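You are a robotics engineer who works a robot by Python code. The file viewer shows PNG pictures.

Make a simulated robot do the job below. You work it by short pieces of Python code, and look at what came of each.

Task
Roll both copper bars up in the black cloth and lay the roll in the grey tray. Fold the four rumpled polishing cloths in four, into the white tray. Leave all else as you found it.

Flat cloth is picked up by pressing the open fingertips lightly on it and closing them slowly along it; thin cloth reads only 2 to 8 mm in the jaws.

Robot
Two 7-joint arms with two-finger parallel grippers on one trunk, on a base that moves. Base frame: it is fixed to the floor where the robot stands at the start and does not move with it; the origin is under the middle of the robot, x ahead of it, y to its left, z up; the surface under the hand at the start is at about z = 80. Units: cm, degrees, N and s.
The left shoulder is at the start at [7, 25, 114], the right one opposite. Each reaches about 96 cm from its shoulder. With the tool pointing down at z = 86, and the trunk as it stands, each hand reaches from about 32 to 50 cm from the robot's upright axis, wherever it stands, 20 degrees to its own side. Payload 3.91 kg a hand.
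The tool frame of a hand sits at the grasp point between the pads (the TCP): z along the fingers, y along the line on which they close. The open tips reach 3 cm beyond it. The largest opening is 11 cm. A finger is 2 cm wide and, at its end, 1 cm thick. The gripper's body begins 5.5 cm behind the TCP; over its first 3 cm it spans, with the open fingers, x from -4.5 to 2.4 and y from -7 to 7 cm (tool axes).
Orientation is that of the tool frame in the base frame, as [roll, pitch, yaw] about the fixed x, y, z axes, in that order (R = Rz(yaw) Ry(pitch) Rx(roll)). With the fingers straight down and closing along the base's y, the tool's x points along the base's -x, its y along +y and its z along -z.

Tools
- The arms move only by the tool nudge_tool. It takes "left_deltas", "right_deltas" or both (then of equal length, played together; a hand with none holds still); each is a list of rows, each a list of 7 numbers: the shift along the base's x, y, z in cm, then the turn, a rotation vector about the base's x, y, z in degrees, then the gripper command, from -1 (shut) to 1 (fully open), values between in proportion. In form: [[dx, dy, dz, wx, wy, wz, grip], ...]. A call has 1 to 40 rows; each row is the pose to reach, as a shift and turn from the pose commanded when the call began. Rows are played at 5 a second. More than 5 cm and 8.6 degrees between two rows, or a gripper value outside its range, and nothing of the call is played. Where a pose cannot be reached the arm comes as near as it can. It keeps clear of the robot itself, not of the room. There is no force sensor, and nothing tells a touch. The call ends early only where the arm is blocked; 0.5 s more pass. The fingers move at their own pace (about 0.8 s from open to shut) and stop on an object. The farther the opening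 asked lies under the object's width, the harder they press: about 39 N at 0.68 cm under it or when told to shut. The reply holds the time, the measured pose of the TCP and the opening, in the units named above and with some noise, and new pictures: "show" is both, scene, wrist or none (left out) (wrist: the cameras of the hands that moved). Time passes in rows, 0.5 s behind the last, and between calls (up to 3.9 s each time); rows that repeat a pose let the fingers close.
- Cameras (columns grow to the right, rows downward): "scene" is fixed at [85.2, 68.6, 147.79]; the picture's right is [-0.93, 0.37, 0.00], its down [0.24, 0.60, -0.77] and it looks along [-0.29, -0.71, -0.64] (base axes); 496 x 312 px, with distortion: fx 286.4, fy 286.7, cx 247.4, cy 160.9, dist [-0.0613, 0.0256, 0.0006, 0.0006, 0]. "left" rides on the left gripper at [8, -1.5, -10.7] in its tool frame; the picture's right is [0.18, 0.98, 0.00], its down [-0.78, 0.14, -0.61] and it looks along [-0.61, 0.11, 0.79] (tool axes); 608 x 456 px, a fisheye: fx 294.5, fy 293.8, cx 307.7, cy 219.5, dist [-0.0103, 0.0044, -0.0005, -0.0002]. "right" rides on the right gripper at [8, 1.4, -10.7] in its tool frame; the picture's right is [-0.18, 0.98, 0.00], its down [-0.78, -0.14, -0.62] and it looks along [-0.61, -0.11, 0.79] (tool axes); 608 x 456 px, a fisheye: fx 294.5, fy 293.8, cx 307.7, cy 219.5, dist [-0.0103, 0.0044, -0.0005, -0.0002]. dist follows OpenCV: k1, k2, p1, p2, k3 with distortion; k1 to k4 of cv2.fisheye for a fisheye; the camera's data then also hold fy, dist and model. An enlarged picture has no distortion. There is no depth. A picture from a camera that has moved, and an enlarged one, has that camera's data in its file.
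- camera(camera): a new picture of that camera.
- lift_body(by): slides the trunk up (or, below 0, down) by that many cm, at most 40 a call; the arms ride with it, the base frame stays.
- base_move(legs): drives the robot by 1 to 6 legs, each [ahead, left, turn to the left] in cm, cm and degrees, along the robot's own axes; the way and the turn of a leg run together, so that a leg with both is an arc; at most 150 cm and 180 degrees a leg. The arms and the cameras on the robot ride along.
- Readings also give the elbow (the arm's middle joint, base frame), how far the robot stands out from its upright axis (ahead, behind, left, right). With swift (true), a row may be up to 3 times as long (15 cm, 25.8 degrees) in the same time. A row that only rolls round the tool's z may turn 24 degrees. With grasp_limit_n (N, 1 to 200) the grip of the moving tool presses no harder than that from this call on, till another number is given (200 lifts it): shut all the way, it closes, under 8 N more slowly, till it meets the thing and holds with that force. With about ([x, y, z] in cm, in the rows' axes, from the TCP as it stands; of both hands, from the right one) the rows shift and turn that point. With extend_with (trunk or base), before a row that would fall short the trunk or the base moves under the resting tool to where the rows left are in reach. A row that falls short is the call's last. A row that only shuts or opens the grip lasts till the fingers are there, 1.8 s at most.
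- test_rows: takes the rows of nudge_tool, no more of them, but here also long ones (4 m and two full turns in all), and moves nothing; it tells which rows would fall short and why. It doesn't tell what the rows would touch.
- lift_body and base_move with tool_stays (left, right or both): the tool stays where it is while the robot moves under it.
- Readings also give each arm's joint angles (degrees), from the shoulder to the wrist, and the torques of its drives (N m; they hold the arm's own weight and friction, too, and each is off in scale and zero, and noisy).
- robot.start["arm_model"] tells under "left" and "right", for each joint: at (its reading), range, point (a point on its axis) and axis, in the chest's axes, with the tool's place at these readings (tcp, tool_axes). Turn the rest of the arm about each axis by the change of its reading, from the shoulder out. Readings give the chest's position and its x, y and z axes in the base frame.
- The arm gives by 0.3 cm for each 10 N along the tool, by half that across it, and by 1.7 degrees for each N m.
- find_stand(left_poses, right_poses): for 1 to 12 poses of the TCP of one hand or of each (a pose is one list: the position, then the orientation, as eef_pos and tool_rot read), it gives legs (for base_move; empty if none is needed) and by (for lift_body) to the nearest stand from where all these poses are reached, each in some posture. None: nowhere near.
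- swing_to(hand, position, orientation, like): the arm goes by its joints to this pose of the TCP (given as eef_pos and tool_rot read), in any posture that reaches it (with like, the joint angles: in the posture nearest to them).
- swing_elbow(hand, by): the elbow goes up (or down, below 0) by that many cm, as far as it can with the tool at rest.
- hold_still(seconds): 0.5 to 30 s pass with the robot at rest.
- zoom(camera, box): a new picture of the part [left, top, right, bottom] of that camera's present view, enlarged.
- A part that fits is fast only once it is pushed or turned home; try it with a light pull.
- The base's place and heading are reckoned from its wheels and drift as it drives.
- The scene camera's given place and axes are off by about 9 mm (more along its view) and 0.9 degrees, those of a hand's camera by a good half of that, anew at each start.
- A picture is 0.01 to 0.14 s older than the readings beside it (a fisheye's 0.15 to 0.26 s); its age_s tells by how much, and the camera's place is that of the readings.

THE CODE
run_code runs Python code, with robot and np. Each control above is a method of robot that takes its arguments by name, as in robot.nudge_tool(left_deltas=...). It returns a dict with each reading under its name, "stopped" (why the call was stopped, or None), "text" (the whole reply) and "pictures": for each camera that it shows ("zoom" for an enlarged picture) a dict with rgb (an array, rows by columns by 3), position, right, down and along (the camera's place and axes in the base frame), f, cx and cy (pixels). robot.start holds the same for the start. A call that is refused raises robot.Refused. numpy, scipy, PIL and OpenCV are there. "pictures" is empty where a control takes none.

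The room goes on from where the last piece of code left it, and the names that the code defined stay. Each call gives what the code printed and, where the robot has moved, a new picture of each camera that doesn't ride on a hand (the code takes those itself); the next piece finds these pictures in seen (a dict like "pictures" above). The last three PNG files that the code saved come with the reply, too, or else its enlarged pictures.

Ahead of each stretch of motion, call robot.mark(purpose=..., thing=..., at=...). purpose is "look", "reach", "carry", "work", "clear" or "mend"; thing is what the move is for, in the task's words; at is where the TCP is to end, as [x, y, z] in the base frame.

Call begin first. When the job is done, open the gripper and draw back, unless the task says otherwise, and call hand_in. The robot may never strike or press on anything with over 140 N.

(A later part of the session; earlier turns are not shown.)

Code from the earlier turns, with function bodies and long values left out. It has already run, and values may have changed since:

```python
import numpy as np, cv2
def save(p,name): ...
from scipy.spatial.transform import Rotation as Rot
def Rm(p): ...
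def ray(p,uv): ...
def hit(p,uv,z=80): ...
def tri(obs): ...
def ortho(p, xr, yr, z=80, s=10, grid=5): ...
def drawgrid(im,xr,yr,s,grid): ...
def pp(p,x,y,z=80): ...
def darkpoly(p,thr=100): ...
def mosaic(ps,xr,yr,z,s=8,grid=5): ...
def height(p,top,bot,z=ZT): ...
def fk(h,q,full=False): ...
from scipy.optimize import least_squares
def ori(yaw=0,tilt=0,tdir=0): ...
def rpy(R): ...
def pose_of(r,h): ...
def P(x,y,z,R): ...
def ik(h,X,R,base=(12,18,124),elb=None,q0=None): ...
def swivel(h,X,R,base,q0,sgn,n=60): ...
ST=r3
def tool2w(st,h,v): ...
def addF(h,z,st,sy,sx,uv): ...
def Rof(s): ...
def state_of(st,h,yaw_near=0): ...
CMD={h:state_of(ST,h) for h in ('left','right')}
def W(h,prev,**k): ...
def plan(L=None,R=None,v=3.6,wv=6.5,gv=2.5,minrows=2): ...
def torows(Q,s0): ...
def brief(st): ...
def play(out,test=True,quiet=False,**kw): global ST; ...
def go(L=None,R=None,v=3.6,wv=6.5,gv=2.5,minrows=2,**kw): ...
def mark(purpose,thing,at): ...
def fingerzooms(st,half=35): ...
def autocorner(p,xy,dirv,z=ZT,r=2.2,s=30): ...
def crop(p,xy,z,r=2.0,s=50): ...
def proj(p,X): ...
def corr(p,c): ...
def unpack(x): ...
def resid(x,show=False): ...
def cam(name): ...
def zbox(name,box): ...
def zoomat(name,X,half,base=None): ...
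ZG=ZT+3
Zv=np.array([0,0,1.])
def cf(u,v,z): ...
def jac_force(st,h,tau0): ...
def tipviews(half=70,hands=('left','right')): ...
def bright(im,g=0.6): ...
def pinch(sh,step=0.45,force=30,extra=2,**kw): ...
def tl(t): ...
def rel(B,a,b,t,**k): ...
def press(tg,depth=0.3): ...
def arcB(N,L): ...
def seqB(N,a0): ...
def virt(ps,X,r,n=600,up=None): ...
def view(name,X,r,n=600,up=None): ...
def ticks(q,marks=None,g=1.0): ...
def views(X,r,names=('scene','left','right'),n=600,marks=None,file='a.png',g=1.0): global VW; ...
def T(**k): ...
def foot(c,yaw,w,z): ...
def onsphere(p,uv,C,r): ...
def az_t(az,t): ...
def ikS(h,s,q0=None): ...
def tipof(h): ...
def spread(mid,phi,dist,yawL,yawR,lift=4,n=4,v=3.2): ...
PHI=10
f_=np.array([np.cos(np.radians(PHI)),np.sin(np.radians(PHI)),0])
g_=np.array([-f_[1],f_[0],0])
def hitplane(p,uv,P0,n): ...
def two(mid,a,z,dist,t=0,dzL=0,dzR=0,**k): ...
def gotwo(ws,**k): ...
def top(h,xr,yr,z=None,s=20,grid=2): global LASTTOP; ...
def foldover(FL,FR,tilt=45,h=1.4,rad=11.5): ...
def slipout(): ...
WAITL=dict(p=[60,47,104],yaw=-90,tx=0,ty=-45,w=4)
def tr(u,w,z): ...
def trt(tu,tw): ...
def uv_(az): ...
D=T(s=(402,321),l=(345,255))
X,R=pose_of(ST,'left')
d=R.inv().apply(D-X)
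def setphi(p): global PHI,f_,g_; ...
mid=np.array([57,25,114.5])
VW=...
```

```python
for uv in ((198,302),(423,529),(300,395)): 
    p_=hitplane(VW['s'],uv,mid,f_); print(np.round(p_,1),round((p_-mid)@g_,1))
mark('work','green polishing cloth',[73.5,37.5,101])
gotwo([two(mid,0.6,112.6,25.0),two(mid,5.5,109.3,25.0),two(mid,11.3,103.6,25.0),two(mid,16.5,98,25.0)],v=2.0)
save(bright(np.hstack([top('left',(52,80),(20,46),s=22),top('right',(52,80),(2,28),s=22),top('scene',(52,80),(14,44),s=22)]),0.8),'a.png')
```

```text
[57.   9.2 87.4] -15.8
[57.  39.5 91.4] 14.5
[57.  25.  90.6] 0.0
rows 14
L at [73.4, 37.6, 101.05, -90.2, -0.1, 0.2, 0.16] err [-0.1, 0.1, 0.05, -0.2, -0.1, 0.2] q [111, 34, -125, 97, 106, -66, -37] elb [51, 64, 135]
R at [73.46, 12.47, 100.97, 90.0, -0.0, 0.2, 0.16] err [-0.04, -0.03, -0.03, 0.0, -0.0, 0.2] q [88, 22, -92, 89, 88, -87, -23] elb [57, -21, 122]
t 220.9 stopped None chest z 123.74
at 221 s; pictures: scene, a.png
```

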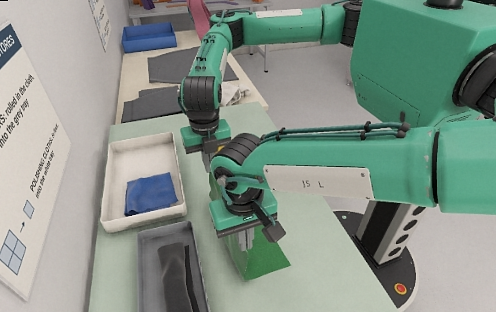

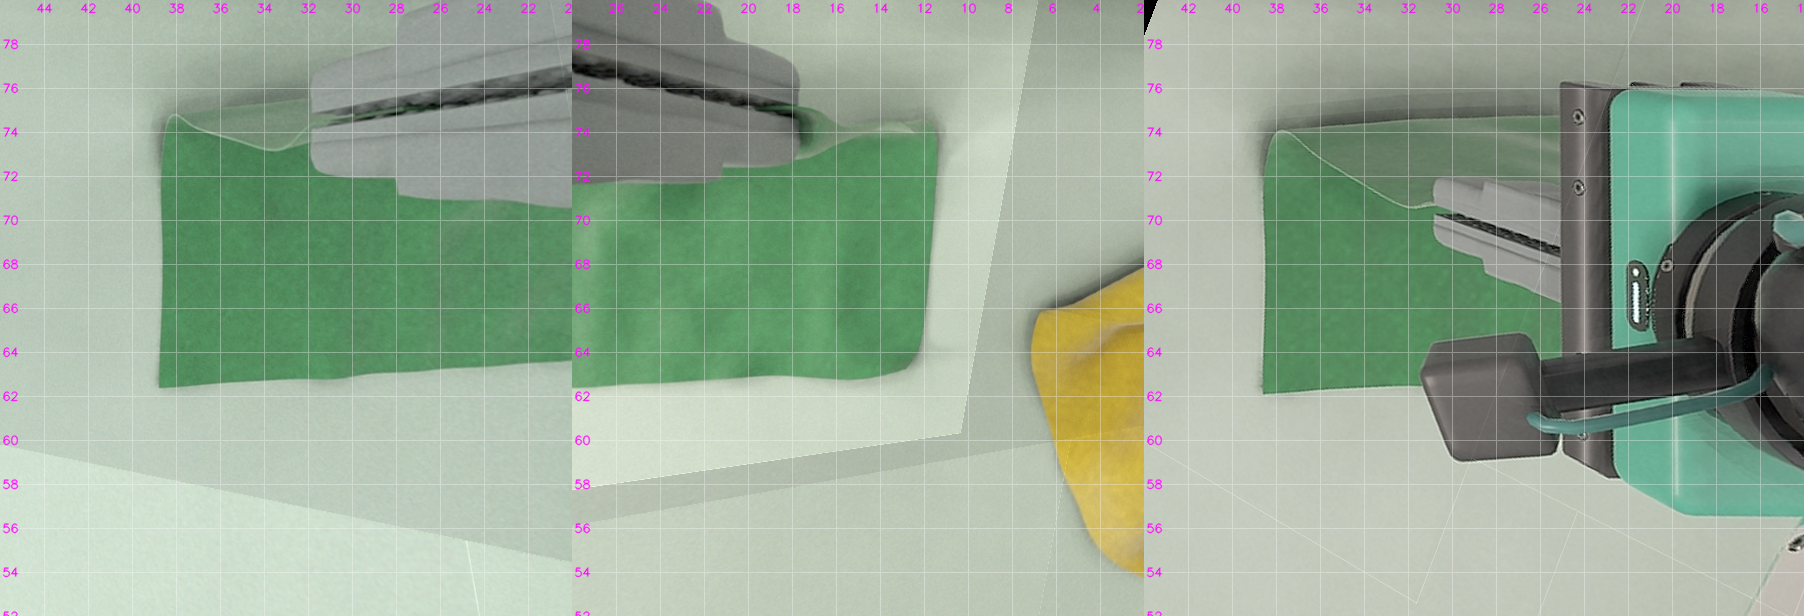

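```python
def foldover(FL,FR,tilt=45,h=1.4,rad=11.0,feed=1.5):
    Ls=[];Rs=[]
    for F,o,zt,hh in ((FL,Ls,84.8,'left'),(FR,Rs,85.12,'right')):
        F=np.array([F[0],F[1],zt])
        if feed: o.append(dict(tip=tipof(hh)+feed*(1.1*f_-Zv),v=1.5))
        for a,z,t in ((rad*0.66,rad*0.88,0.3),(rad*0.28,rad*0.56,0.65),(rad*0.06,3.0,0.93)):
            o.append(dict(tip=F+a*f_+z*Zv,**az_t(PHI,tilt*t)))
        o.append(dict(tip=F+h*Zv,**az_t(PHI,tilt),v=1))
    return go(L=Ls,R=Rs,v=2.2)
FL=np.array([62.4,38.8,0])+2.3*f_-0.6*g_; FR=np.array([63.0,12.0,0])+3.0*f_+1.6*g_
mark('work','green polishing cloth',[FL[0],FL[1],89])
foldover(FL,FR)
save(bright(np.hstack([top('left',(56,80),(26,44),s=25),top('right',(56,80),(6,24),s=25),view('scene',[68,25,86],17,600)['rgb']]),0.8),'a.png')
```

```text
rows 12
L at [62.46, 38.39, 88.39, -90.06, 45.0, -0.16, 0.16] err [-0.12, 0.19, 0.07, -0.06, -0.0, -0.16] q [83, 48, -124, 129, 11, -72, 18] elb [47, 71, 119]
R at [63.82, 13.65, 88.61, 89.94, 44.9, -0.16, 0.16] err [-0.06, 0.05, -0.03, -0.06, -0.1, -0.16] q [76, 22, -112, 118, 21, -86, 20] elb [55, -21, 114]
t 223.8 stopped None chest z 123.67
at 224 s; pictures: scene, a.png
```

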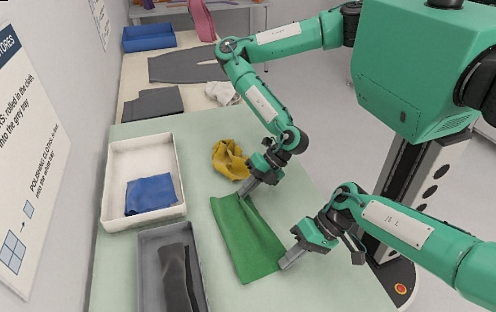

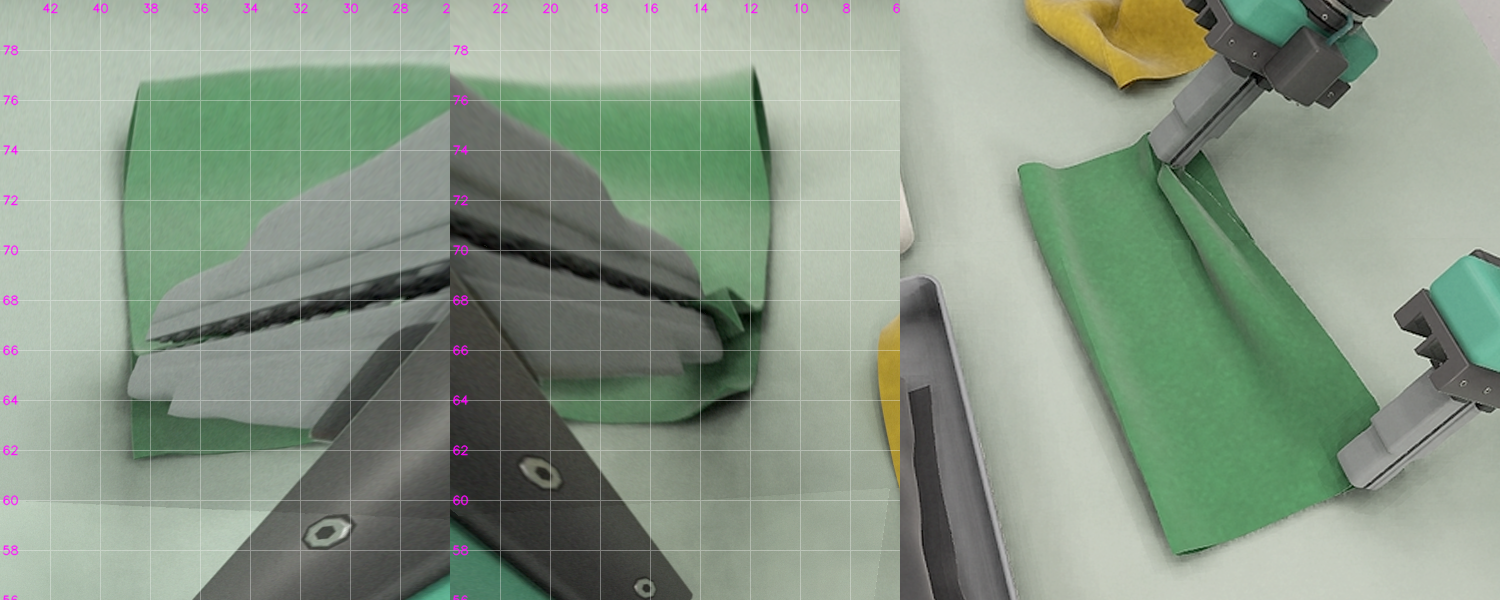

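```python
def slipout(pull=0.3): 
    o={}
    for h in ('left','right'):
        t=tipof(h); o[h]=[dict(tip=t-pull*f_+0.1*Zv,w=1.3,n=2),dict(tip=t-3.8*f_+0.4*Zv,v=1.3),dict(tip=t-5*f_+4*Zv,**az_t(PHI,32),v=2)]
    return o
o=slipout()
mark('clear','green polishing cloth',[69,25,ZG+9])
go(L=o['left']+[dict(p=[58,45,100],tx=12,ty=-20,w=3),WAITL],R=o['right']+[dict(p=[62,18,97],yaw=50,**az_t(PHI,15),w=3),dict(p=[68.5,25,ZG+9],yaw=PHI,tx=0,ty=0,w=5.6)],wv=7.5)
save(bright(np.hstack([top('right',(54,82),(6,44),s=22),top('scene',(54,82),(6,44),s=22)]),0.8),'a.png')
```

```text
rows 24
L at [59.87, 47.14, 104.01, -90.02, 0.14, -45.1, 4.0] err [-0.13, 0.14, 0.01, -0.02, 0.14, -0.1] q [99, 78, -110, 115, 129, -56, -70] elb [30, 81, 125]
R at [68.5, 24.98, 96.93, -0.1, -0.1, 0.0, 5.56] err [0.0, -0.02, -0.03, -0.1, -0.1, 0.0] q [71, 6, -77, 85, 70, -98, 75] elb [57, -10, 111]
t 230.1 stopped None chest z 123.79
at 230 s; pictures: scene, a.png
```

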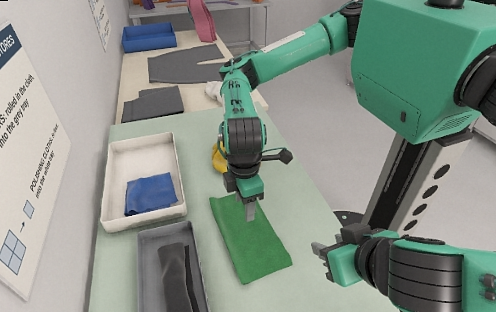

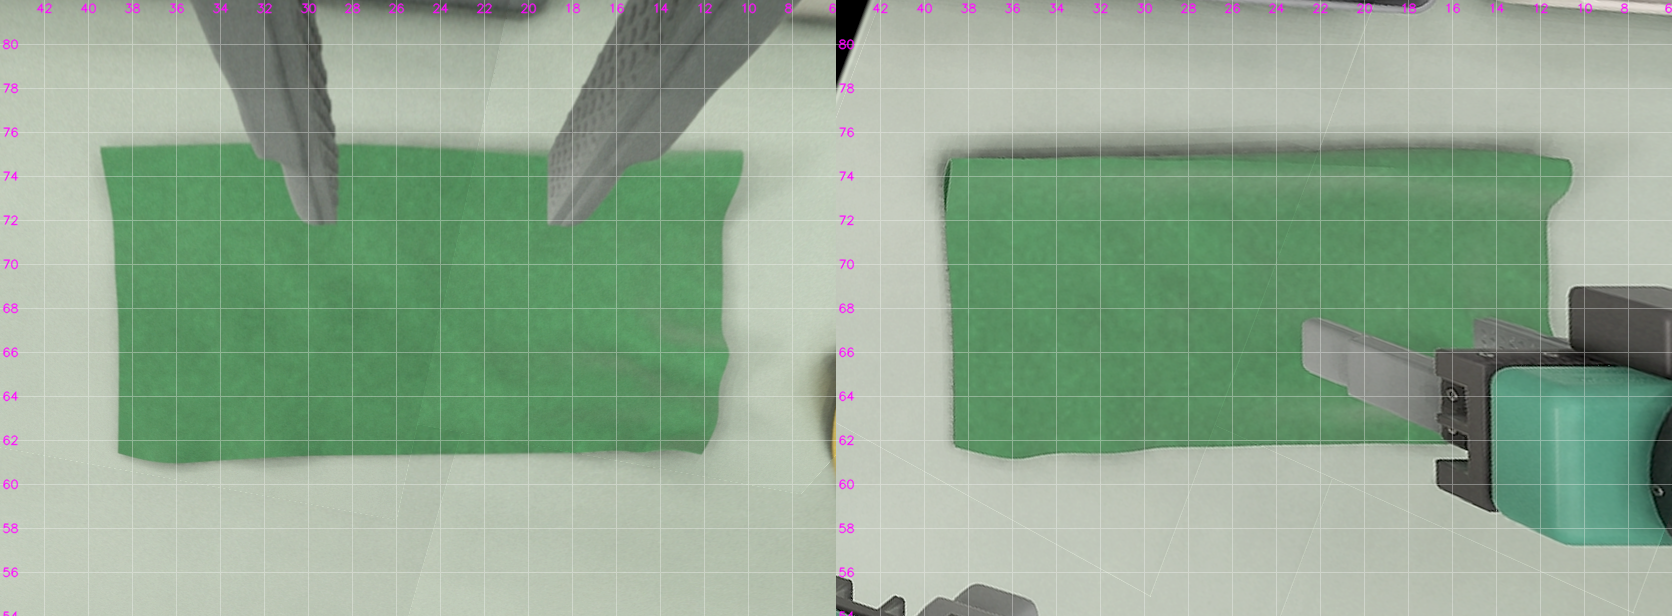

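```python
mark('reach','green polishing cloth',[68.3,24.95,ZG])
press({'right':dict(x=68.3,y=24.9,z=88.25,yaw=0.3,w=5.2)},depth=0.4)
mark('work','green polishing cloth',[68.3,24.95,ZG+15])
pinch({'right':np.zeros(3)},step=0.36)
save(bright(np.hstack([top('right',(54,82),(6,44),s=22),top('scene',(54,82),(6,44),s=22)]),0.8),'a.png')
VW={'r':view('right',[62.5,25,86.5],5,600,up=[1,0,0]),'l':view('left',[68,25,86],11,600)}
save(np.hstack([ticks(q,g=0.7) for q in VW.values()]),'b.png')
```

```text
contact z {'right': 88.22} give {'right': np.float64(0.37)} adjusted 0
rows 16
L at [59.82, 47.15, 104.04, -90.02, 0.14, -45.1, 4.0] err [-0.18, 0.15, 0.04, -0.02, 0.14, -0.1] q [101, 77, -112, 115, 130, -55, -70] elb [30, 81, 125]
R at [68.26, 24.92, 88.26, 0.5, 0.3, 0.0, 0.24] err [-0.04, 0.02, 0.41, 0.2, 0.3, 0.0] q [65, 6, -82, 82, 65, -91, 72] elb [55, -10, 108]
t 238.0 stopped None chest z 123.88
at 238 s; pictures: scene, a.png, b.png
```

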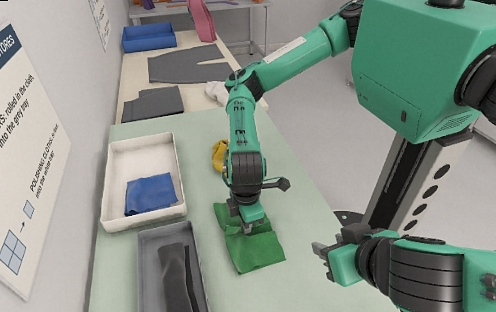

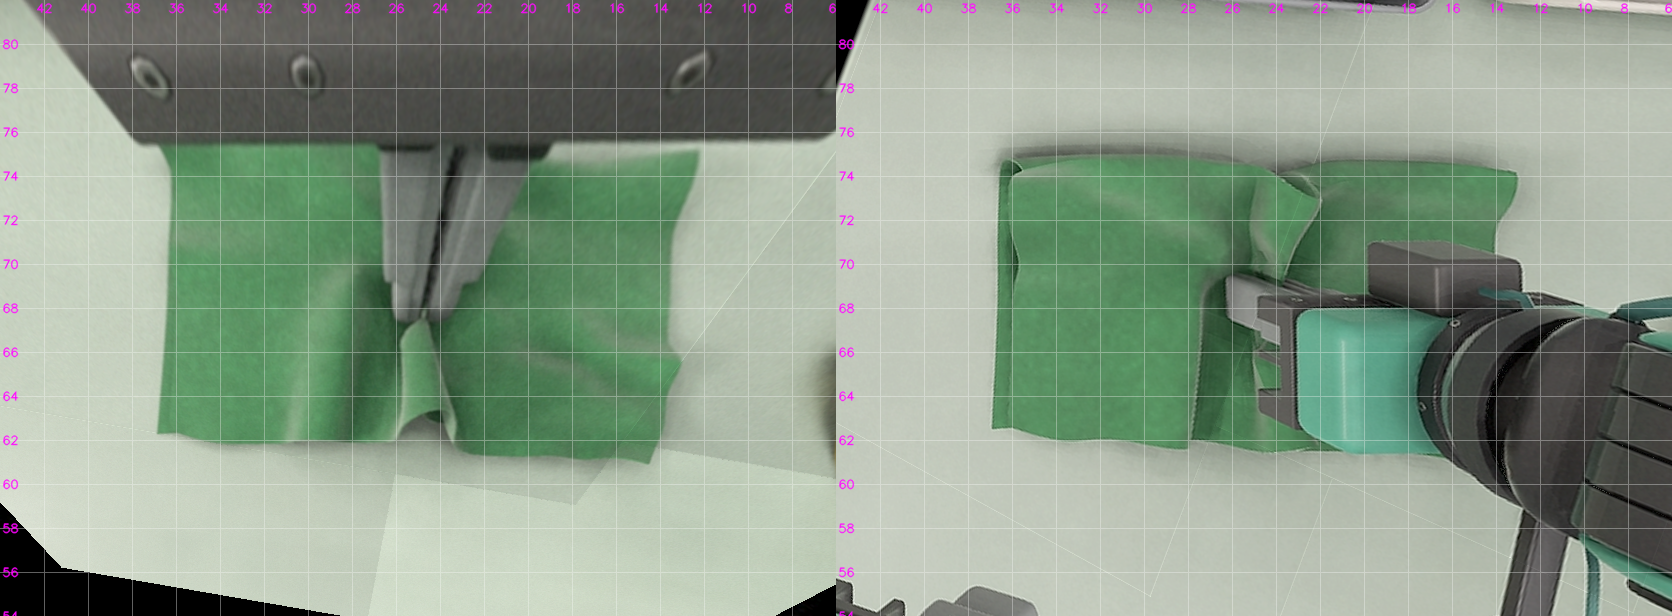

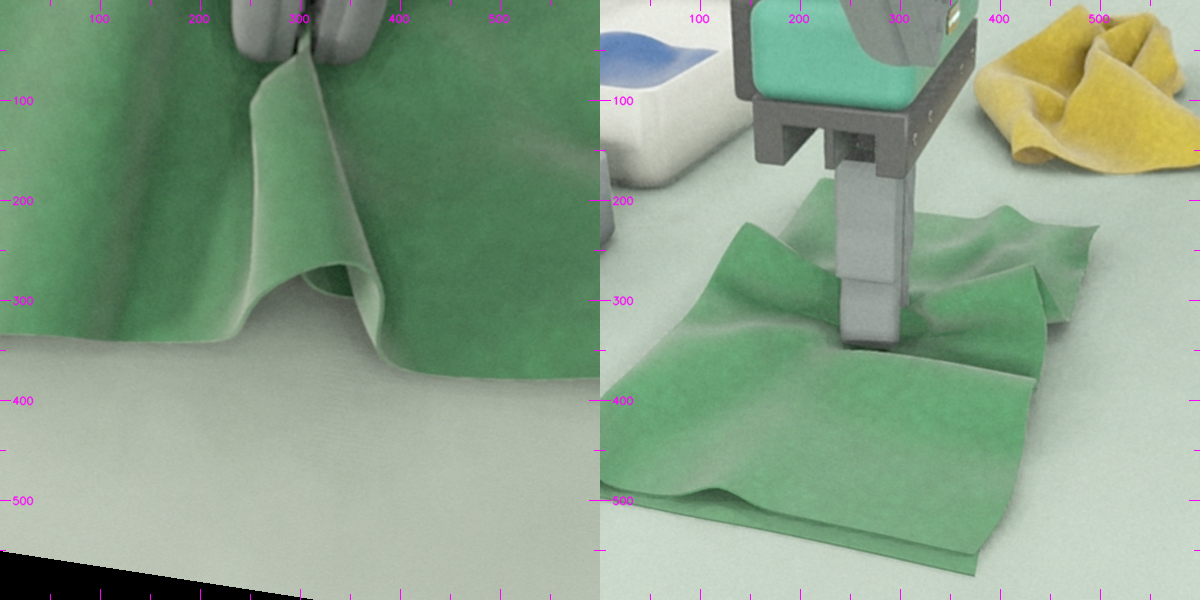

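```python
go(R=[dict(z=ZG+5,v=1.8),dict(z=ZG+11),dict(p=[69,23,ZG+19],v=2.4)],v=2.4,quiet=True)
VW={'r':view('right',tipof('right')-Zv*5-f_*3,9,600,up=[1,0,0]),'s':view('scene',tipof('right')-Zv*6,12,600),'l':view('left',tipof('right')-Zv*6,11,600)}
save(np.hstack([ticks(q,g=0.7) for q in VW.values()]),'a.png'); print(ST['right_gripper_width'])
def laypath(sg,u=-1.0,wend=4.0,zf=0,tu=5,tmax=42):
    return [dict(tip=tr(u,sg*18.6,101.5+zf*.5),**trt(tu,sg*14),v=2),dict(tip=tr(u,sg*14,98+zf),**trt(tu,sg*22),v=2),dict(tip=tr(u,sg*(wend+4.8),92.3+zf),**trt(tu,sg*32),v=2),dict(tip=tr(u,sg*wend,87.4+zf),**trt(tu,sg*tmax),v=1.6)]
wp=[dict(tip=[74,2,105],yaw=-2),dict(tip=tr(-10,-18,104.8),yaw=-4,**trt(3,-3)),dict(tip=tr(-3,-23,103.6),**trt(5,-8),v=2.2)]+laypath(-1,wend=3.6)
out=plan(R=wp,v=3.2); Q=out['right']; print(len(Q))
idx=np.unique(np.linspace(1,len(Q)-1,min(len(Q)-1,40)).round().astype(int)); print(robot.test_rows(right_deltas=torows(Q[idx],CMD['right']))['text']); print(ikS('right',Q[-1]))
```

```text
0.24
35
every row is in reach
(array([  78.,    3., -104.,   32.,   59.,  -93.,   38.]), 0.0, array([ 58.,  -8., 115.]))
at 242 s; pictures: scene, a.png
```

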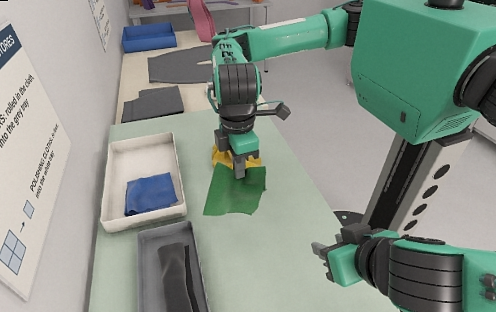

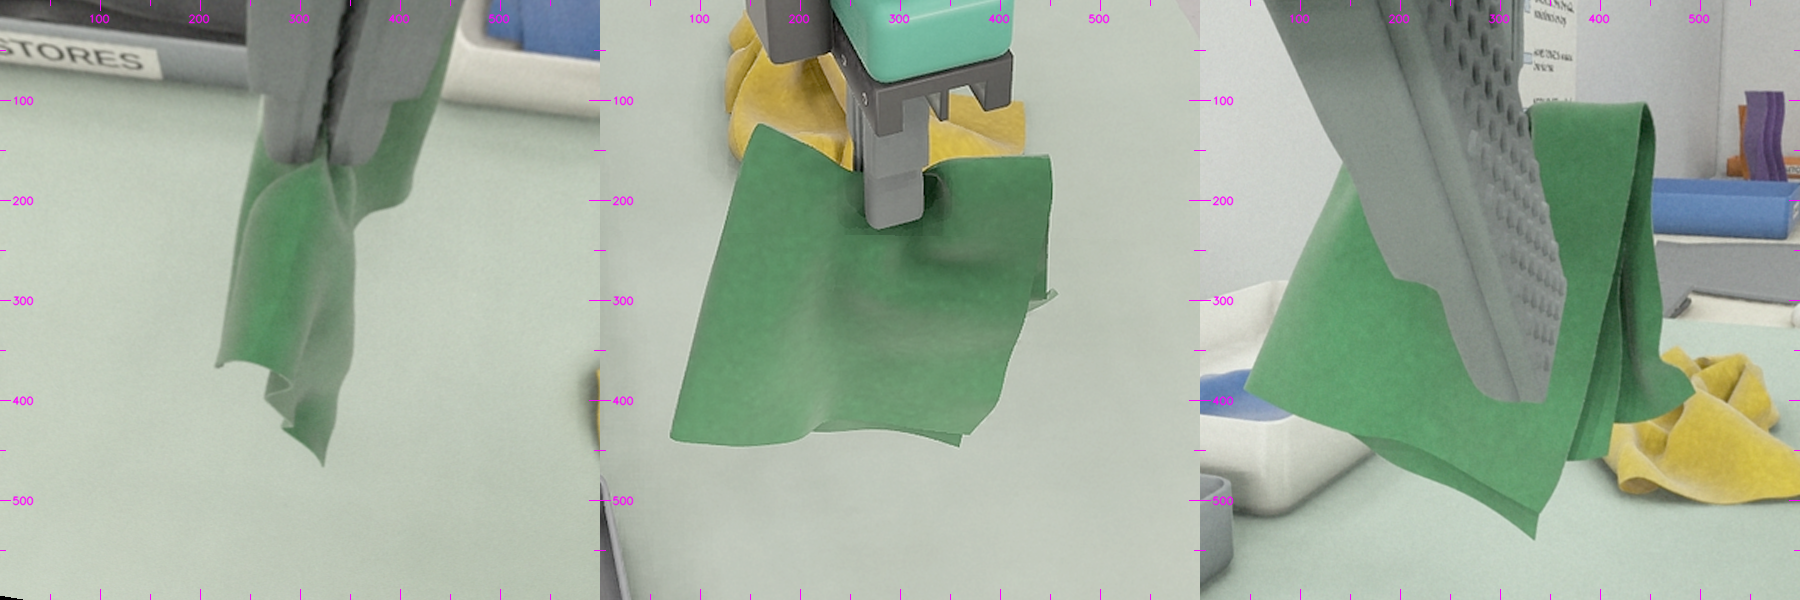

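```python
VW={'r':view('right',tipof('right')-Zv*6-f_*3,9,600,up=[1,0,0]),'s':view('scene',tipof('right')-Zv*6,12,600),'l':view('left',tipof('right')-Zv*6,11,600)}
save(np.hstack([ticks(q,g=0.7) for q in VW.values()]),'a.png'); print(tipof('right'))
```

```text
[ 69.    23.   103.96]
at 242 s; pictures: a.png
```

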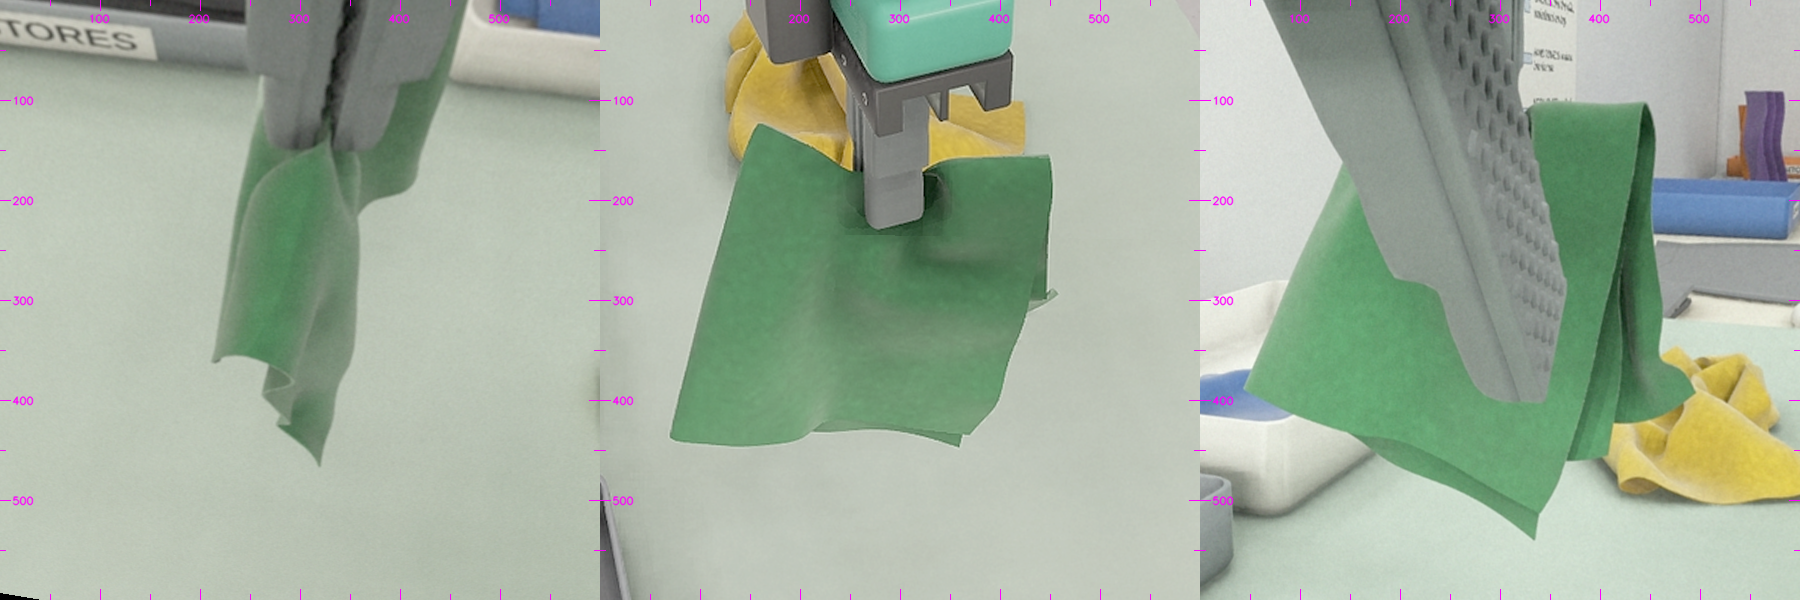

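```python
t=tipof('right')
for n,k in (('front outer',dict(s=(370,435),l=(335,515))),('front inner',dict(s=(360,447),l=(336,540))),('front crease end',dict(s=(72,438),l=(45,388))),('back outer',dict(s=(457,293),l=(495,398),r=(321,466))),('fold near end',dict(s=(450,156),l=(445,103),r=(214,360)))):
    print(n,np.round(T(**k)-t,1))
print(np.round(hitplane(VW['s'],(160,125),t,g_)-t,1),np.round(hitplane(VW['l'],(410,455),t,g_)-t,1))
VW2={'r':view('right',t-Zv*5+f_*5,8,700,up=[1,0,0]),'s':view('scene',t-Zv*5,9.5,700)}
save(np.hstack([ticks(q,g=0.7) for q in VW2.values()]),'a.png')
```

```text
[66.83 25.33 90.94] miss [0.27 0.27]
front outer [ -2.2   2.3 -13. ]
[67.   24.79 89.69] miss [0.18 0.18]
front inner [ -2.    1.8 -14.3]
[79.01 23.87 94.15] miss [0.12 0.12]
front crease end [10.   0.9 -9.8]
[61.51 22.   94.63] miss [0.15 0.41 0.39]
back outer [-7.5 -1.  -9.3]
[ 63.48  24.88 105.23] miss [0.37 0.18 0.41]
fold near end [-5.5  1.9  1.3]
[5.2 0.  4.6] [ -4.2   0.  -11.6]
at 242 s; pictures: a.png
```

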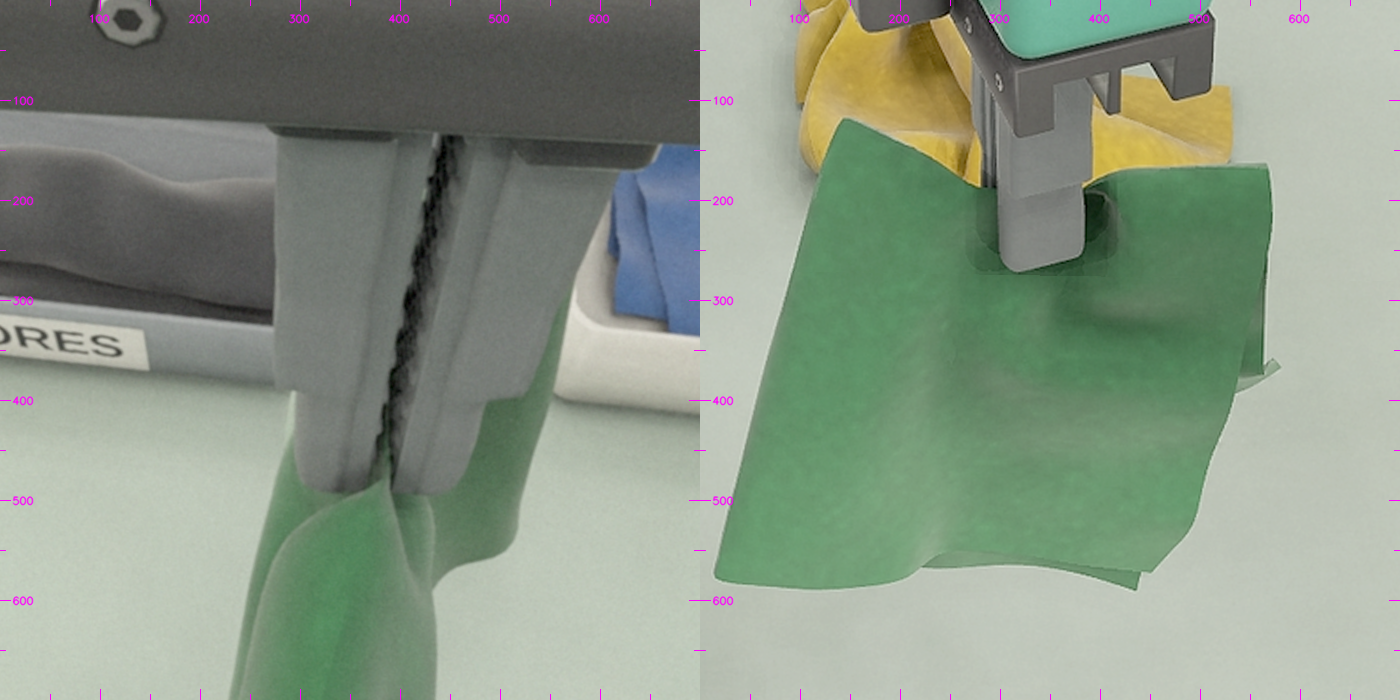

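```python
mark('mend','green polishing cloth',[72,36,103])
go(R=[dict(tip=[72,22,111],yaw=90)],L=[dict(tip=[71.8,39.5,104],yaw=-95,**az_t(-95,74),w=2.8)],wv=7.5)
robot.hold_still(seconds=1.0)
views([71,27,102],9,names=('scene','left','right'),n=600,g=0.7);
```

```text
rows 14
L at [71.99, 42.53, 104.84, -94.98, -6.46, -73.82, 2.88] err [-0.06, 0.16, 0.01, 0.02, -0.01, -0.1] q [75, 60, -89, 87, 161, -65, -96] elb [40, 76, 118]
R at [72.0, 22.03, 113.91, 89.9, -0.2, 0.0, 0.24] err [0.0, 0.03, -0.09, -0.1, -0.2, 0.0] q [91, 9, -77, 82, 89, -103, -18] elb [59, -12, 125]
t 244.8 stopped None chest z 123.89
at 246 s; pictures: scene, a.png
```

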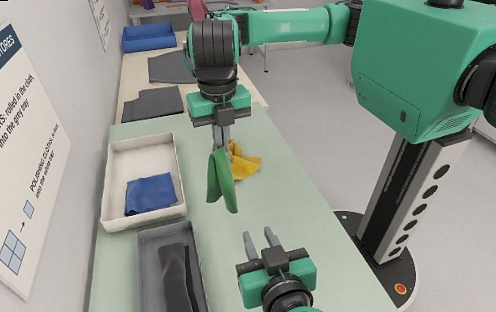

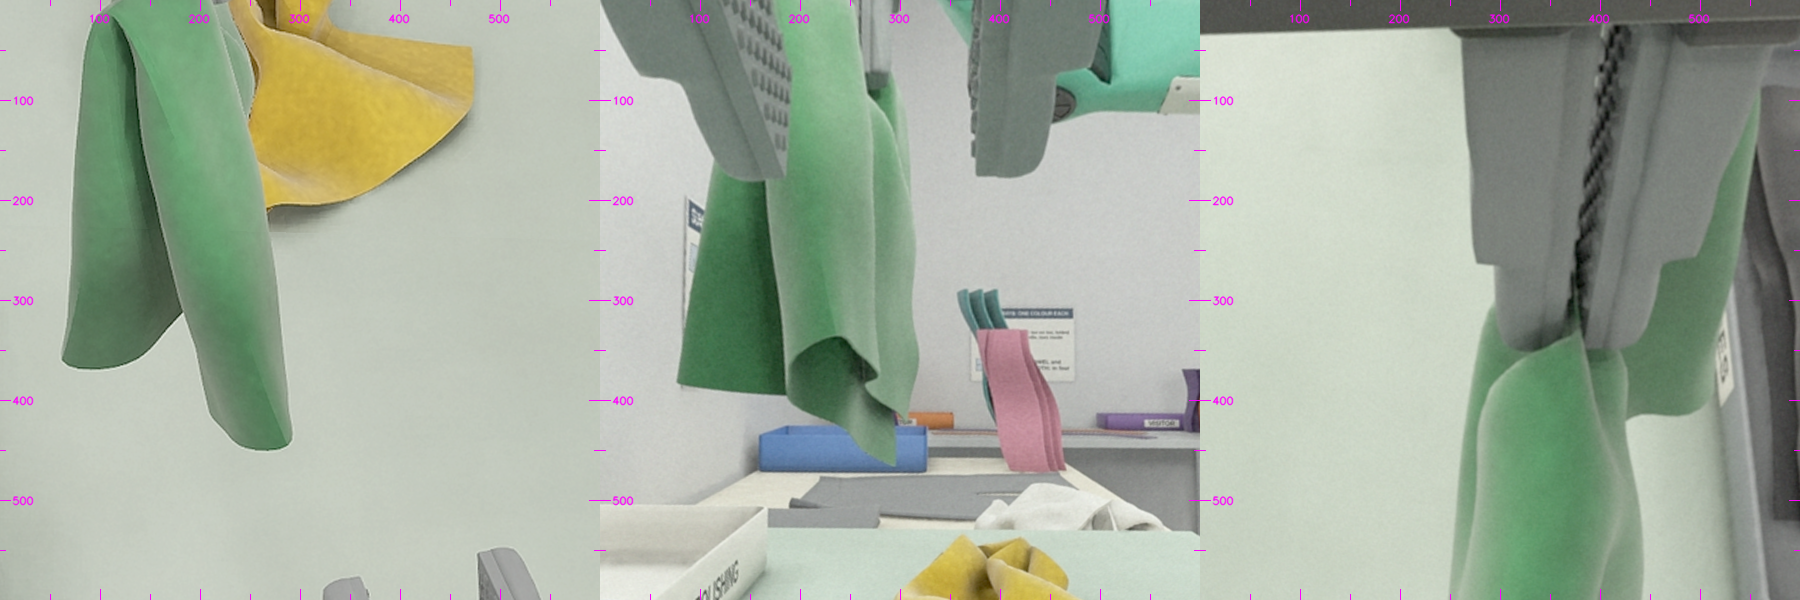

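```python
E0=T(s=(272,450),l=(237,336)); E1=T(s=(210,412),l=(187,392)); Bk=T(s=(63,358),l=(77,384))
X,R=pose_of(ST,'left')
for p_ in (E0,E1,Bk): print(np.round(R.inv().apply(p_-X),2))
tg=E0-R.apply([0.75,-0.15,-1.8])
go(L=[dict(p=tg-R.apply([0,0,6]),w=3.8),dict(p=tg,v=1.6)],v=2,quiet=True)
views(tool2w(ST,'left',[0,0,1]),6,names=('scene','left'),n=650,g=0.7);
```

```text
[ 72.99  31.19 100.72] miss [0.28 0.28]
[74.25 28.12 99.29] miss [0. 0.]
[78.01 24.76 99.47] miss [0.06 0.06]
[ 0.89  1.99 11.91]
[ 1.46  3.51 15.13]
[ 0.46  7.55 17.99]
at 248 s; pictures: scene, a.png
```

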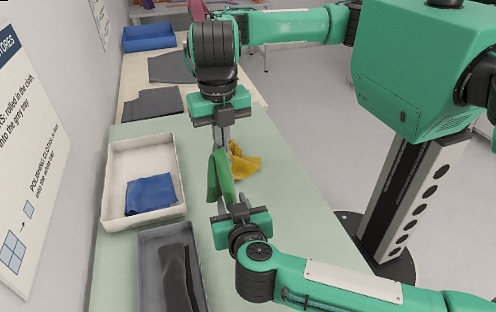

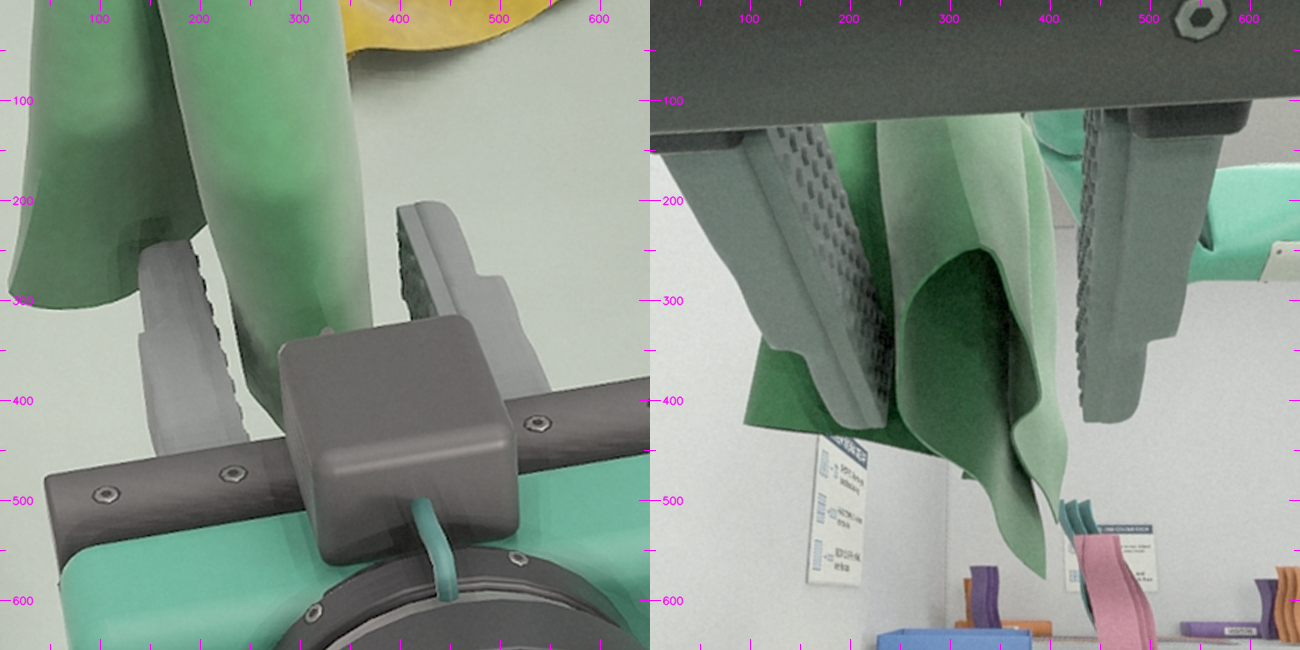

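```python
pinch({'left':np.zeros(3)},step=0.7)
Rw=[dict(tip=[73,22,107]),dict(tip=[73,22,100]),dict(tip=[68.5,22,95]),dict(tip=[63.5,22,89.8]),dict(tip=[59.8,22,86.0],v=1.6)]
Lw=[dict(tip=[66,25.6,99],yaw=-55,**az_t(-93,70)),dict(tip=[62.6,24.8,97.5],yaw=-15,**az_t(-92,64)),dict(tip=[57.8,24.4,94.3],yaw=-2,**az_t(-90,58)),dict(tip=[52.8,24.2,91.0],yaw=0,**az_t(-90,54)),dict(tip=[49.0,24.1,88.3],**az_t(-90,50))]
mark('mend','green polishing cloth',[59.8,22,89])
go(L=Lw,R=Rw,v=2.2)
save(np.hstack([ticks(view('scene',[62,23,87],17,700),g=0.8),ticks(view('right',[62,22,86],15,700,up=[1,0,0]),g=0.8)]),'a.png')
```

```text
rows 7
L at [72.83, 29.34, 101.01, -95.25, -6.57, -73.91, 0.24] err [-0.14, 0.09, 0.06, -0.25, -0.12, -0.19] q [59, 46, -70, 89, 142, -56, -84] elb [44, 70, 109]
R at [72.01, 22.03, 113.95, 89.8, -0.2, 0.0, 0.24] err [0.01, 0.03, -0.05, -0.2, -0.2, 0.0] q [91, 9, -77, 81, 89, -103, -18] elb [59, -12, 125]
t 250.8 stopped None chest z 123.82
rows 24
L at [49.01, 26.55, 90.24, 0.3, 0.26, -50.3, 0.24] err [0.01, 0.15, 0.01, 0.3, 0.26, -0.3] q [102, 41, -147, 130, 124, 6, 31] elb [50, 68, 128]
R at [59.51, 22.06, 89.07, 90.2, -0.3, -0.0, 0.24] err [-0.29, 0.06, 0.07, 0.2, -0.3, -0.0] q [71, 13, -92, 100, 70, -87, -2] elb [56, -15, 111]
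t 256.2 stopped None chest z 123.78
at 256 s; pictures: scene, a.png
```

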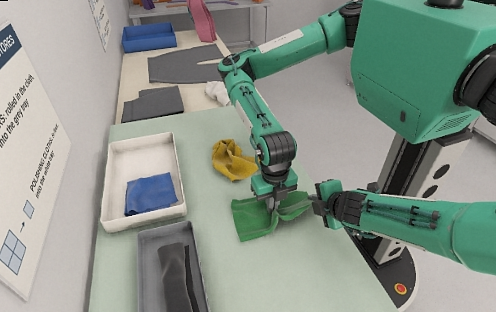

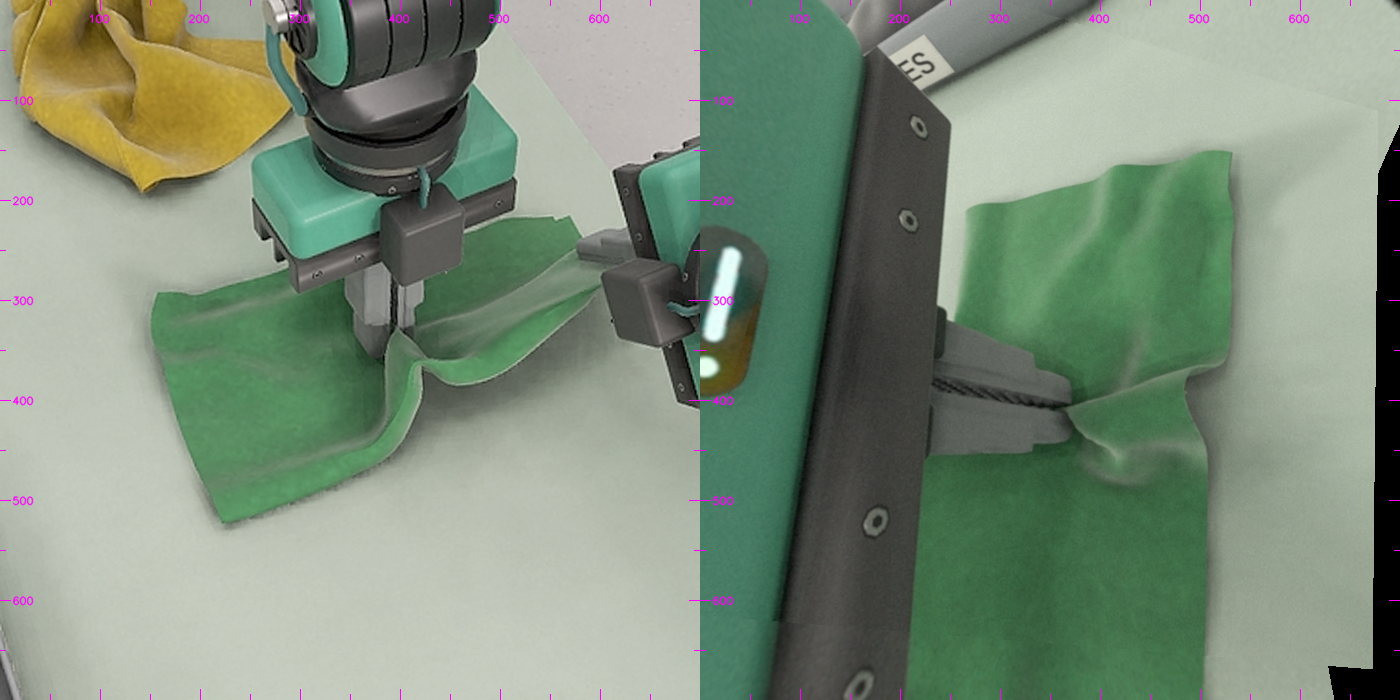

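```python
go(R=[dict(w=4.2,dx=0.8,n=2),dict(p=[59,22,ZG+7],v=2)],quiet=True,test=False)
go(L=[dict(tip=[46.5,24.2,87.2],v=1.3),dict(tip=[44.7,24.2,86.6],v=1)],quiet=True)
t=tipof('left')
go(L=[dict(tip=t+[0,0.3,0.1],w=1.6,n=2),dict(tip=t+[0,6,2.5],v=1.8),dict(tip=[50,38,96],yaw=-35,w=3),WAITL],wv=7.5)
save(bright(np.hstack([top('right',(40,78),(10,34),s=20),top('scene',(40,78),(10,34),s=20)]),0.8),'a.png')
```

```text
TEST: left hand would fall short: row 6, 7, 8, 9, 10, 11, 12 (row 6: joint 3, 5 at its end (1 is at the shoulder); short by 1.1 cm and 1.0 degrees; another posture of the arm reaches the last pose; with extend_with the robot looks for a place from which the rows are in reach)
Traceback (most recent call last):
  File "code97", line 5, in <module>
    go(L=[dict(tip=t+[0,0.3,0.1],w=1.6,n=2),dict(tip=t+[0,6,2.5],v=1.8),dict(tip=[50,38,96],yaw=-35,w=3),WAITL],wv=7.5)
    ~~^^^^^^^^^^^^^^^^^^^^^^^^^^^^^^^^^^^^^^^^^^^^^^^^^^^^^^^^^^^^^^^^^^^^^^^^^^^^^^^^^^^^^^^^^^^^^^^^^^^^^^^^^^^^^^^^^
  File "code14", line 73, in go
    def go(L=None,R=None,v=3.6,wv=6.5,gv=2.5,minrows=2,**kw): return play(plan(L,R,v,wv,gv,minrows),**kw)
                                                                     ~~~~^^^^^^^^^^^^^^^^^^^^^^^^^^^^^^^^
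  File "code14", line 63, in play
    if 'every row is in reach' not in t['text']: print('TEST:',t['text']); raise RuntimeError('not in reach')
                                                                           ^^^^^^^^^^^^^^^^^^^^^^^^^^^^^^^^^^
RuntimeError: not in reach
at 260 s; pictures: scene
```

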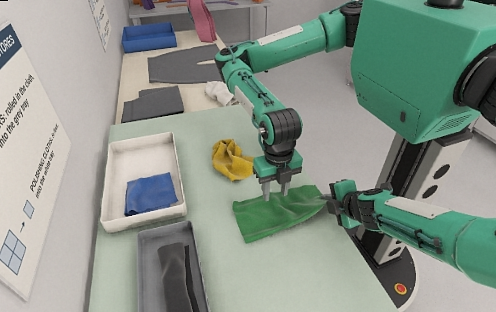

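```python
print(np.round(ST['left_joint angles']))
t=tipof('left')
go(L=[dict(tip=t+[0,0.3,0.1],w=1.6,n=2),dict(tip=t+[0.3,4.5,3.2],v=1.8),dict(tip=t+[1,6,8],w=3.6,ty=-42)])
def swing(h,like,**k):
    global ST
    s=W(h,CMD[h],**k); ST=robot.swing_to(hand=h,position=[float(a) for a in s[:3]],orientation=[float(a) for a in rpy(Rof(s))],like=[float(a) for a in like]); CMD[h][:6]=s[:6]; brief(ST)
swing('left',[70,75,-78,113,122,-62,-64],p=[60,47,104],yaw=-90,tx=0,ty=-45)
save(bright(np.hstack([top('right',(40,78),(10,34),s=20),top('scene',(40,78),(10,34),s=20)]),0.8),'a.png')
```

```text
[  96.   43. -147.  134.  150.   11.   -1.]
TEST: left hand would fall short: row 5, 6, 7, 8 (row 5: joint 3, 5 at its end (1 is at the shoulder); short by 1.3 cm and 1.0 degrees; another posture of the arm reaches the last pose; with extend_with the robot looks for a place from which the rows are in reach)
Traceback (most recent call last):
  File "code98", line 4, in <module>
    go(L=[dict(tip=t+[0,0.3,0.1],w=1.6,n=2),dict(tip=t+[0.3,4.5,3.2],v=1.8),dict(tip=t+[1,6,8],w=3.6,ty=-42)])
    ~~^^^^^^^^^^^^^^^^^^^^^^^^^^^^^^^^^^^^^^^^^^^^^^^^^^^^^^^^^^^^^^^^^^^^^^^^^^^^^^^^^^^^^^^^^^^^^^^^^^^^^^^^
  File "code14", line 73, in go
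    def go(L=None,R=None,v=3.6,wv=6.5,gv=2.5,minrows=2,**kw): return play(plan(L,R,v,wv,gv,minrows),**kw)
                                                                     ~~~~^^^^^^^^^^^^^^^^^^^^^^^^^^^^^^^^
  File "code14", line 63, in play
    if 'every row is in reach' not in t['text']: print('TEST:',t['text']); raise RuntimeError('not in reach')
                                                                           ^^^^^^^^^^^^^^^^^^^^^^^^^^^^^^^^^^
RuntimeError: not in reach
at 260 s; pictures: scene
```

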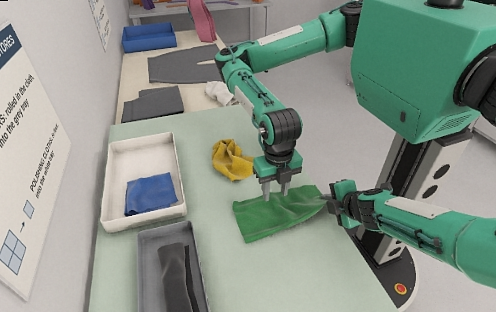

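```python
def ok(out):
    N=len(next(iter(out.values())))-1; idx=np.unique(np.linspace(1,N,min(N,40)).round().astype(int))
    return robot.test_rows(**{h+'_deltas':torows(Q[idx],CMD[h]) for h,Q in out.items()})['text']
t=tipof('left')
for az in (-98,-90,-82,-74):
  for tt in (30,42):
    wp=[dict(tip=t+[0,0.3,0.1],w=1.6,n=2),dict(tip=t+[0.3,4,3.6],v=1.8,**az_t((az-90)/2,47)),dict(tip=t+[2,8,9],w=3.6,**az_t(az,tt)),dict(p=[55,43,102],yaw=-50,**az_t(-90,tt)),WAITL]
    print(az,tt,ok(plan(L=wp,wv=7.5))[:150])
```

```text
-98 30 left hand would fall short: row 5, 6, 7, 8, 9, 10, 11, 12, 13, 14, 15, 16, 17, 18, 19, 20 (row 5: joint 3, 5 at its end (1 is at the shoulder); short 
-98 42 left hand would fall short: row 5, 6, 7, 8, 9, 10, 11, 12, 13, 14, 15, 16, 17 (row 5: joint 3, 5 at its end (1 is at the shoulder); short by 0.9 cm an
-90 30 left hand would fall short: row 5, 6, 7, 8, 9, 10, 11, 12, 13, 14, 15, 16, 17, 18, 19, 20, 21, 22 (row 5: joint 3, 5 at its end (1 is at the shoulder)
-90 42 left hand would fall short: row 5, 6, 7, 8, 9, 10, 11, 12, 13, 14, 15, 16, 17, 18, 19 (row 5: joint 3, 5 at its end (1 is at the shoulder); short by 0
-82 30 left hand would fall short: row 5, 6, 7, 8, 9, 10, 11, 12, 13, 14, 15, 16, 17, 18, 19, 20, 21, 22, 23, 24, 25 (row 5: joint 3, 5 at its end (1 is at t
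-82 42 left hand would fall short: row 5, 6, 7, 8, 9, 10, 11, 12, 13, 14, 15, 16, 17, 18, 19, 20 (row 5: joint 3, 5 at its end (1 is at the shoulder); short 
-74 30 left hand would fall short: row 6, 7, 8, 9, 10, 11, 12, 13, 14, 15, 16, 17, 18, 19, 20, 21, 22, 23, 24, 25 (row 6: joint 3, 5 at its end (1 is at the 
-74 42 left hand would fall short: row 5, 6, 7, 8, 9, 10, 11, 12, 13, 14, 15, 16, 17, 18, 19, 20, 21, 22, 23 (row 5: joint 3, 5 at its end (1 is at the shoul
at 260 s; pictures: scene
```

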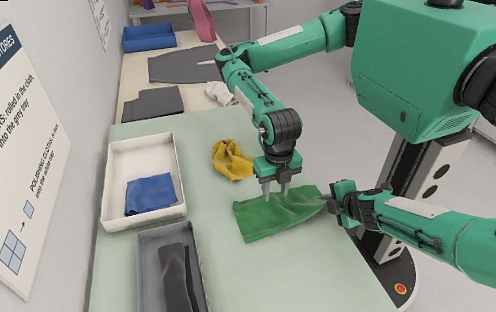

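```python
def q2state(h,q,near):
    x,Tm=fk(h,q); Cx=np.array(ST['chest axes']).T; X=np.array(ST['chest position'])+Cx@x; R=Rot.from_matrix(Cx@Tm)
    return state_of({h+'_eef_pos':X,h+'_tool_rot':rpy(R),h+'_gripper_width':0},h,near)
q0=np.array(ST['left_joint angles']); s_now=q2state('left',q0,0); print(np.round(s_now,1),np.round(CMD['left'],1))
t0=s_now[:3]+Rof(s_now).apply([0,0,3]); q=q0.copy(); wps=[]
for d,q3,q5,q6,q7 in (([0,2,2],-145,148,6,-2),([0.5,4.5,4.5],-142,146,0,-4),([2,8,8],-135,143,-10,-10),([6,14,12],-120,138,-28,-28)):
    def f(x):
        s=q2state('left',[x[0],x[1],q3,x[2],q5,q6,q7],0); return s[:3]+Rof(s).apply([0,0,3])-t0-d
    x=least_squares(f,[q[0],q[1],q[3]]).x; q=np.array([x[0],x[1],q3,x[2],q5,q6,q7]); s=q2state('left',q,0)-s_now+CMD['left']; print(np.round(q),np.round(s,1))
    wps.append(dict(p=s[:3],yaw=s[3],tx=s[4],ty=s[5],v=1.8))
wp=[dict(dz=0.1,w=1.6,n=2)]+wps+[WAITL]
print(ok(plan(L=wp,wv=7.5)))
```

```text
[ 44.3  26.6  88.8   0.1   0.4 -50.2   0. ] [ 44.7  26.5  88.5   0.    0.  -50.    0. ]
[  95.   52. -145.  135.  148.    6.   -2.] [ 44.6  28.6  90.4   3.3   2.  -53.6   0. ]
[  95.   63. -142.  137.  146.    0.   -4.] [ 45.   31.2  92.7   5.5   5.6 -57.4   0. ]
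[  93.   77. -135.  138.  143.  -10.  -10.] [ 46.3  34.8  96.    0.7  10.3 -61.3   0. ]
[  92.   87. -120.  133.  138.  -28.  -28.] [ 50.2  40.8 100.  -26.9  11.  -60.5   0. ]
every row is in reach
at 260 s; pictures: scene
```

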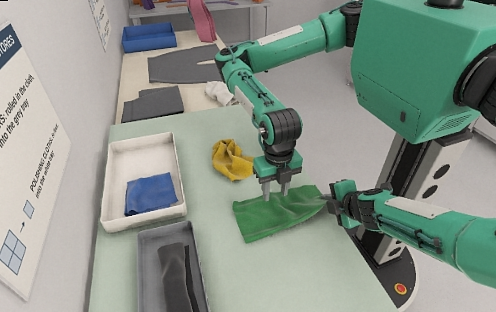

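```python
mark('clear','green polishing cloth',[60,47,104])
go(L=wp,wv=7.5)
save(bright(np.hstack([top('right',(40,78),(10,34),s=20),top('scene',(40,78),(10,34),s=20)]),0.8),'a.png')
views([58,22,86],17,names=('scene','left'),n=700,file='b.png',g=0.8);
```

```text
rows 23
L at [59.85, 47.15, 104.01, -90.08, 0.18, -45.2, 4.0] err [-0.15, 0.15, 0.01, -0.08, 0.18, -0.2] q [94, 78, -104, 115, 128, -57, -69] elb [29, 81, 124]
R at [58.95, 22.0, 94.94, 89.8, -0.2, -0.2, 4.24] err [-0.05, 0.0, -0.02, -0.2, -0.2, -0.2] q [75, 14, -88, 104, 75, -92, 0] elb [57, -15, 114]
t 270.1 stopped None chest z 123.77
at 270 s; pictures: scene, a.png, b.png
```

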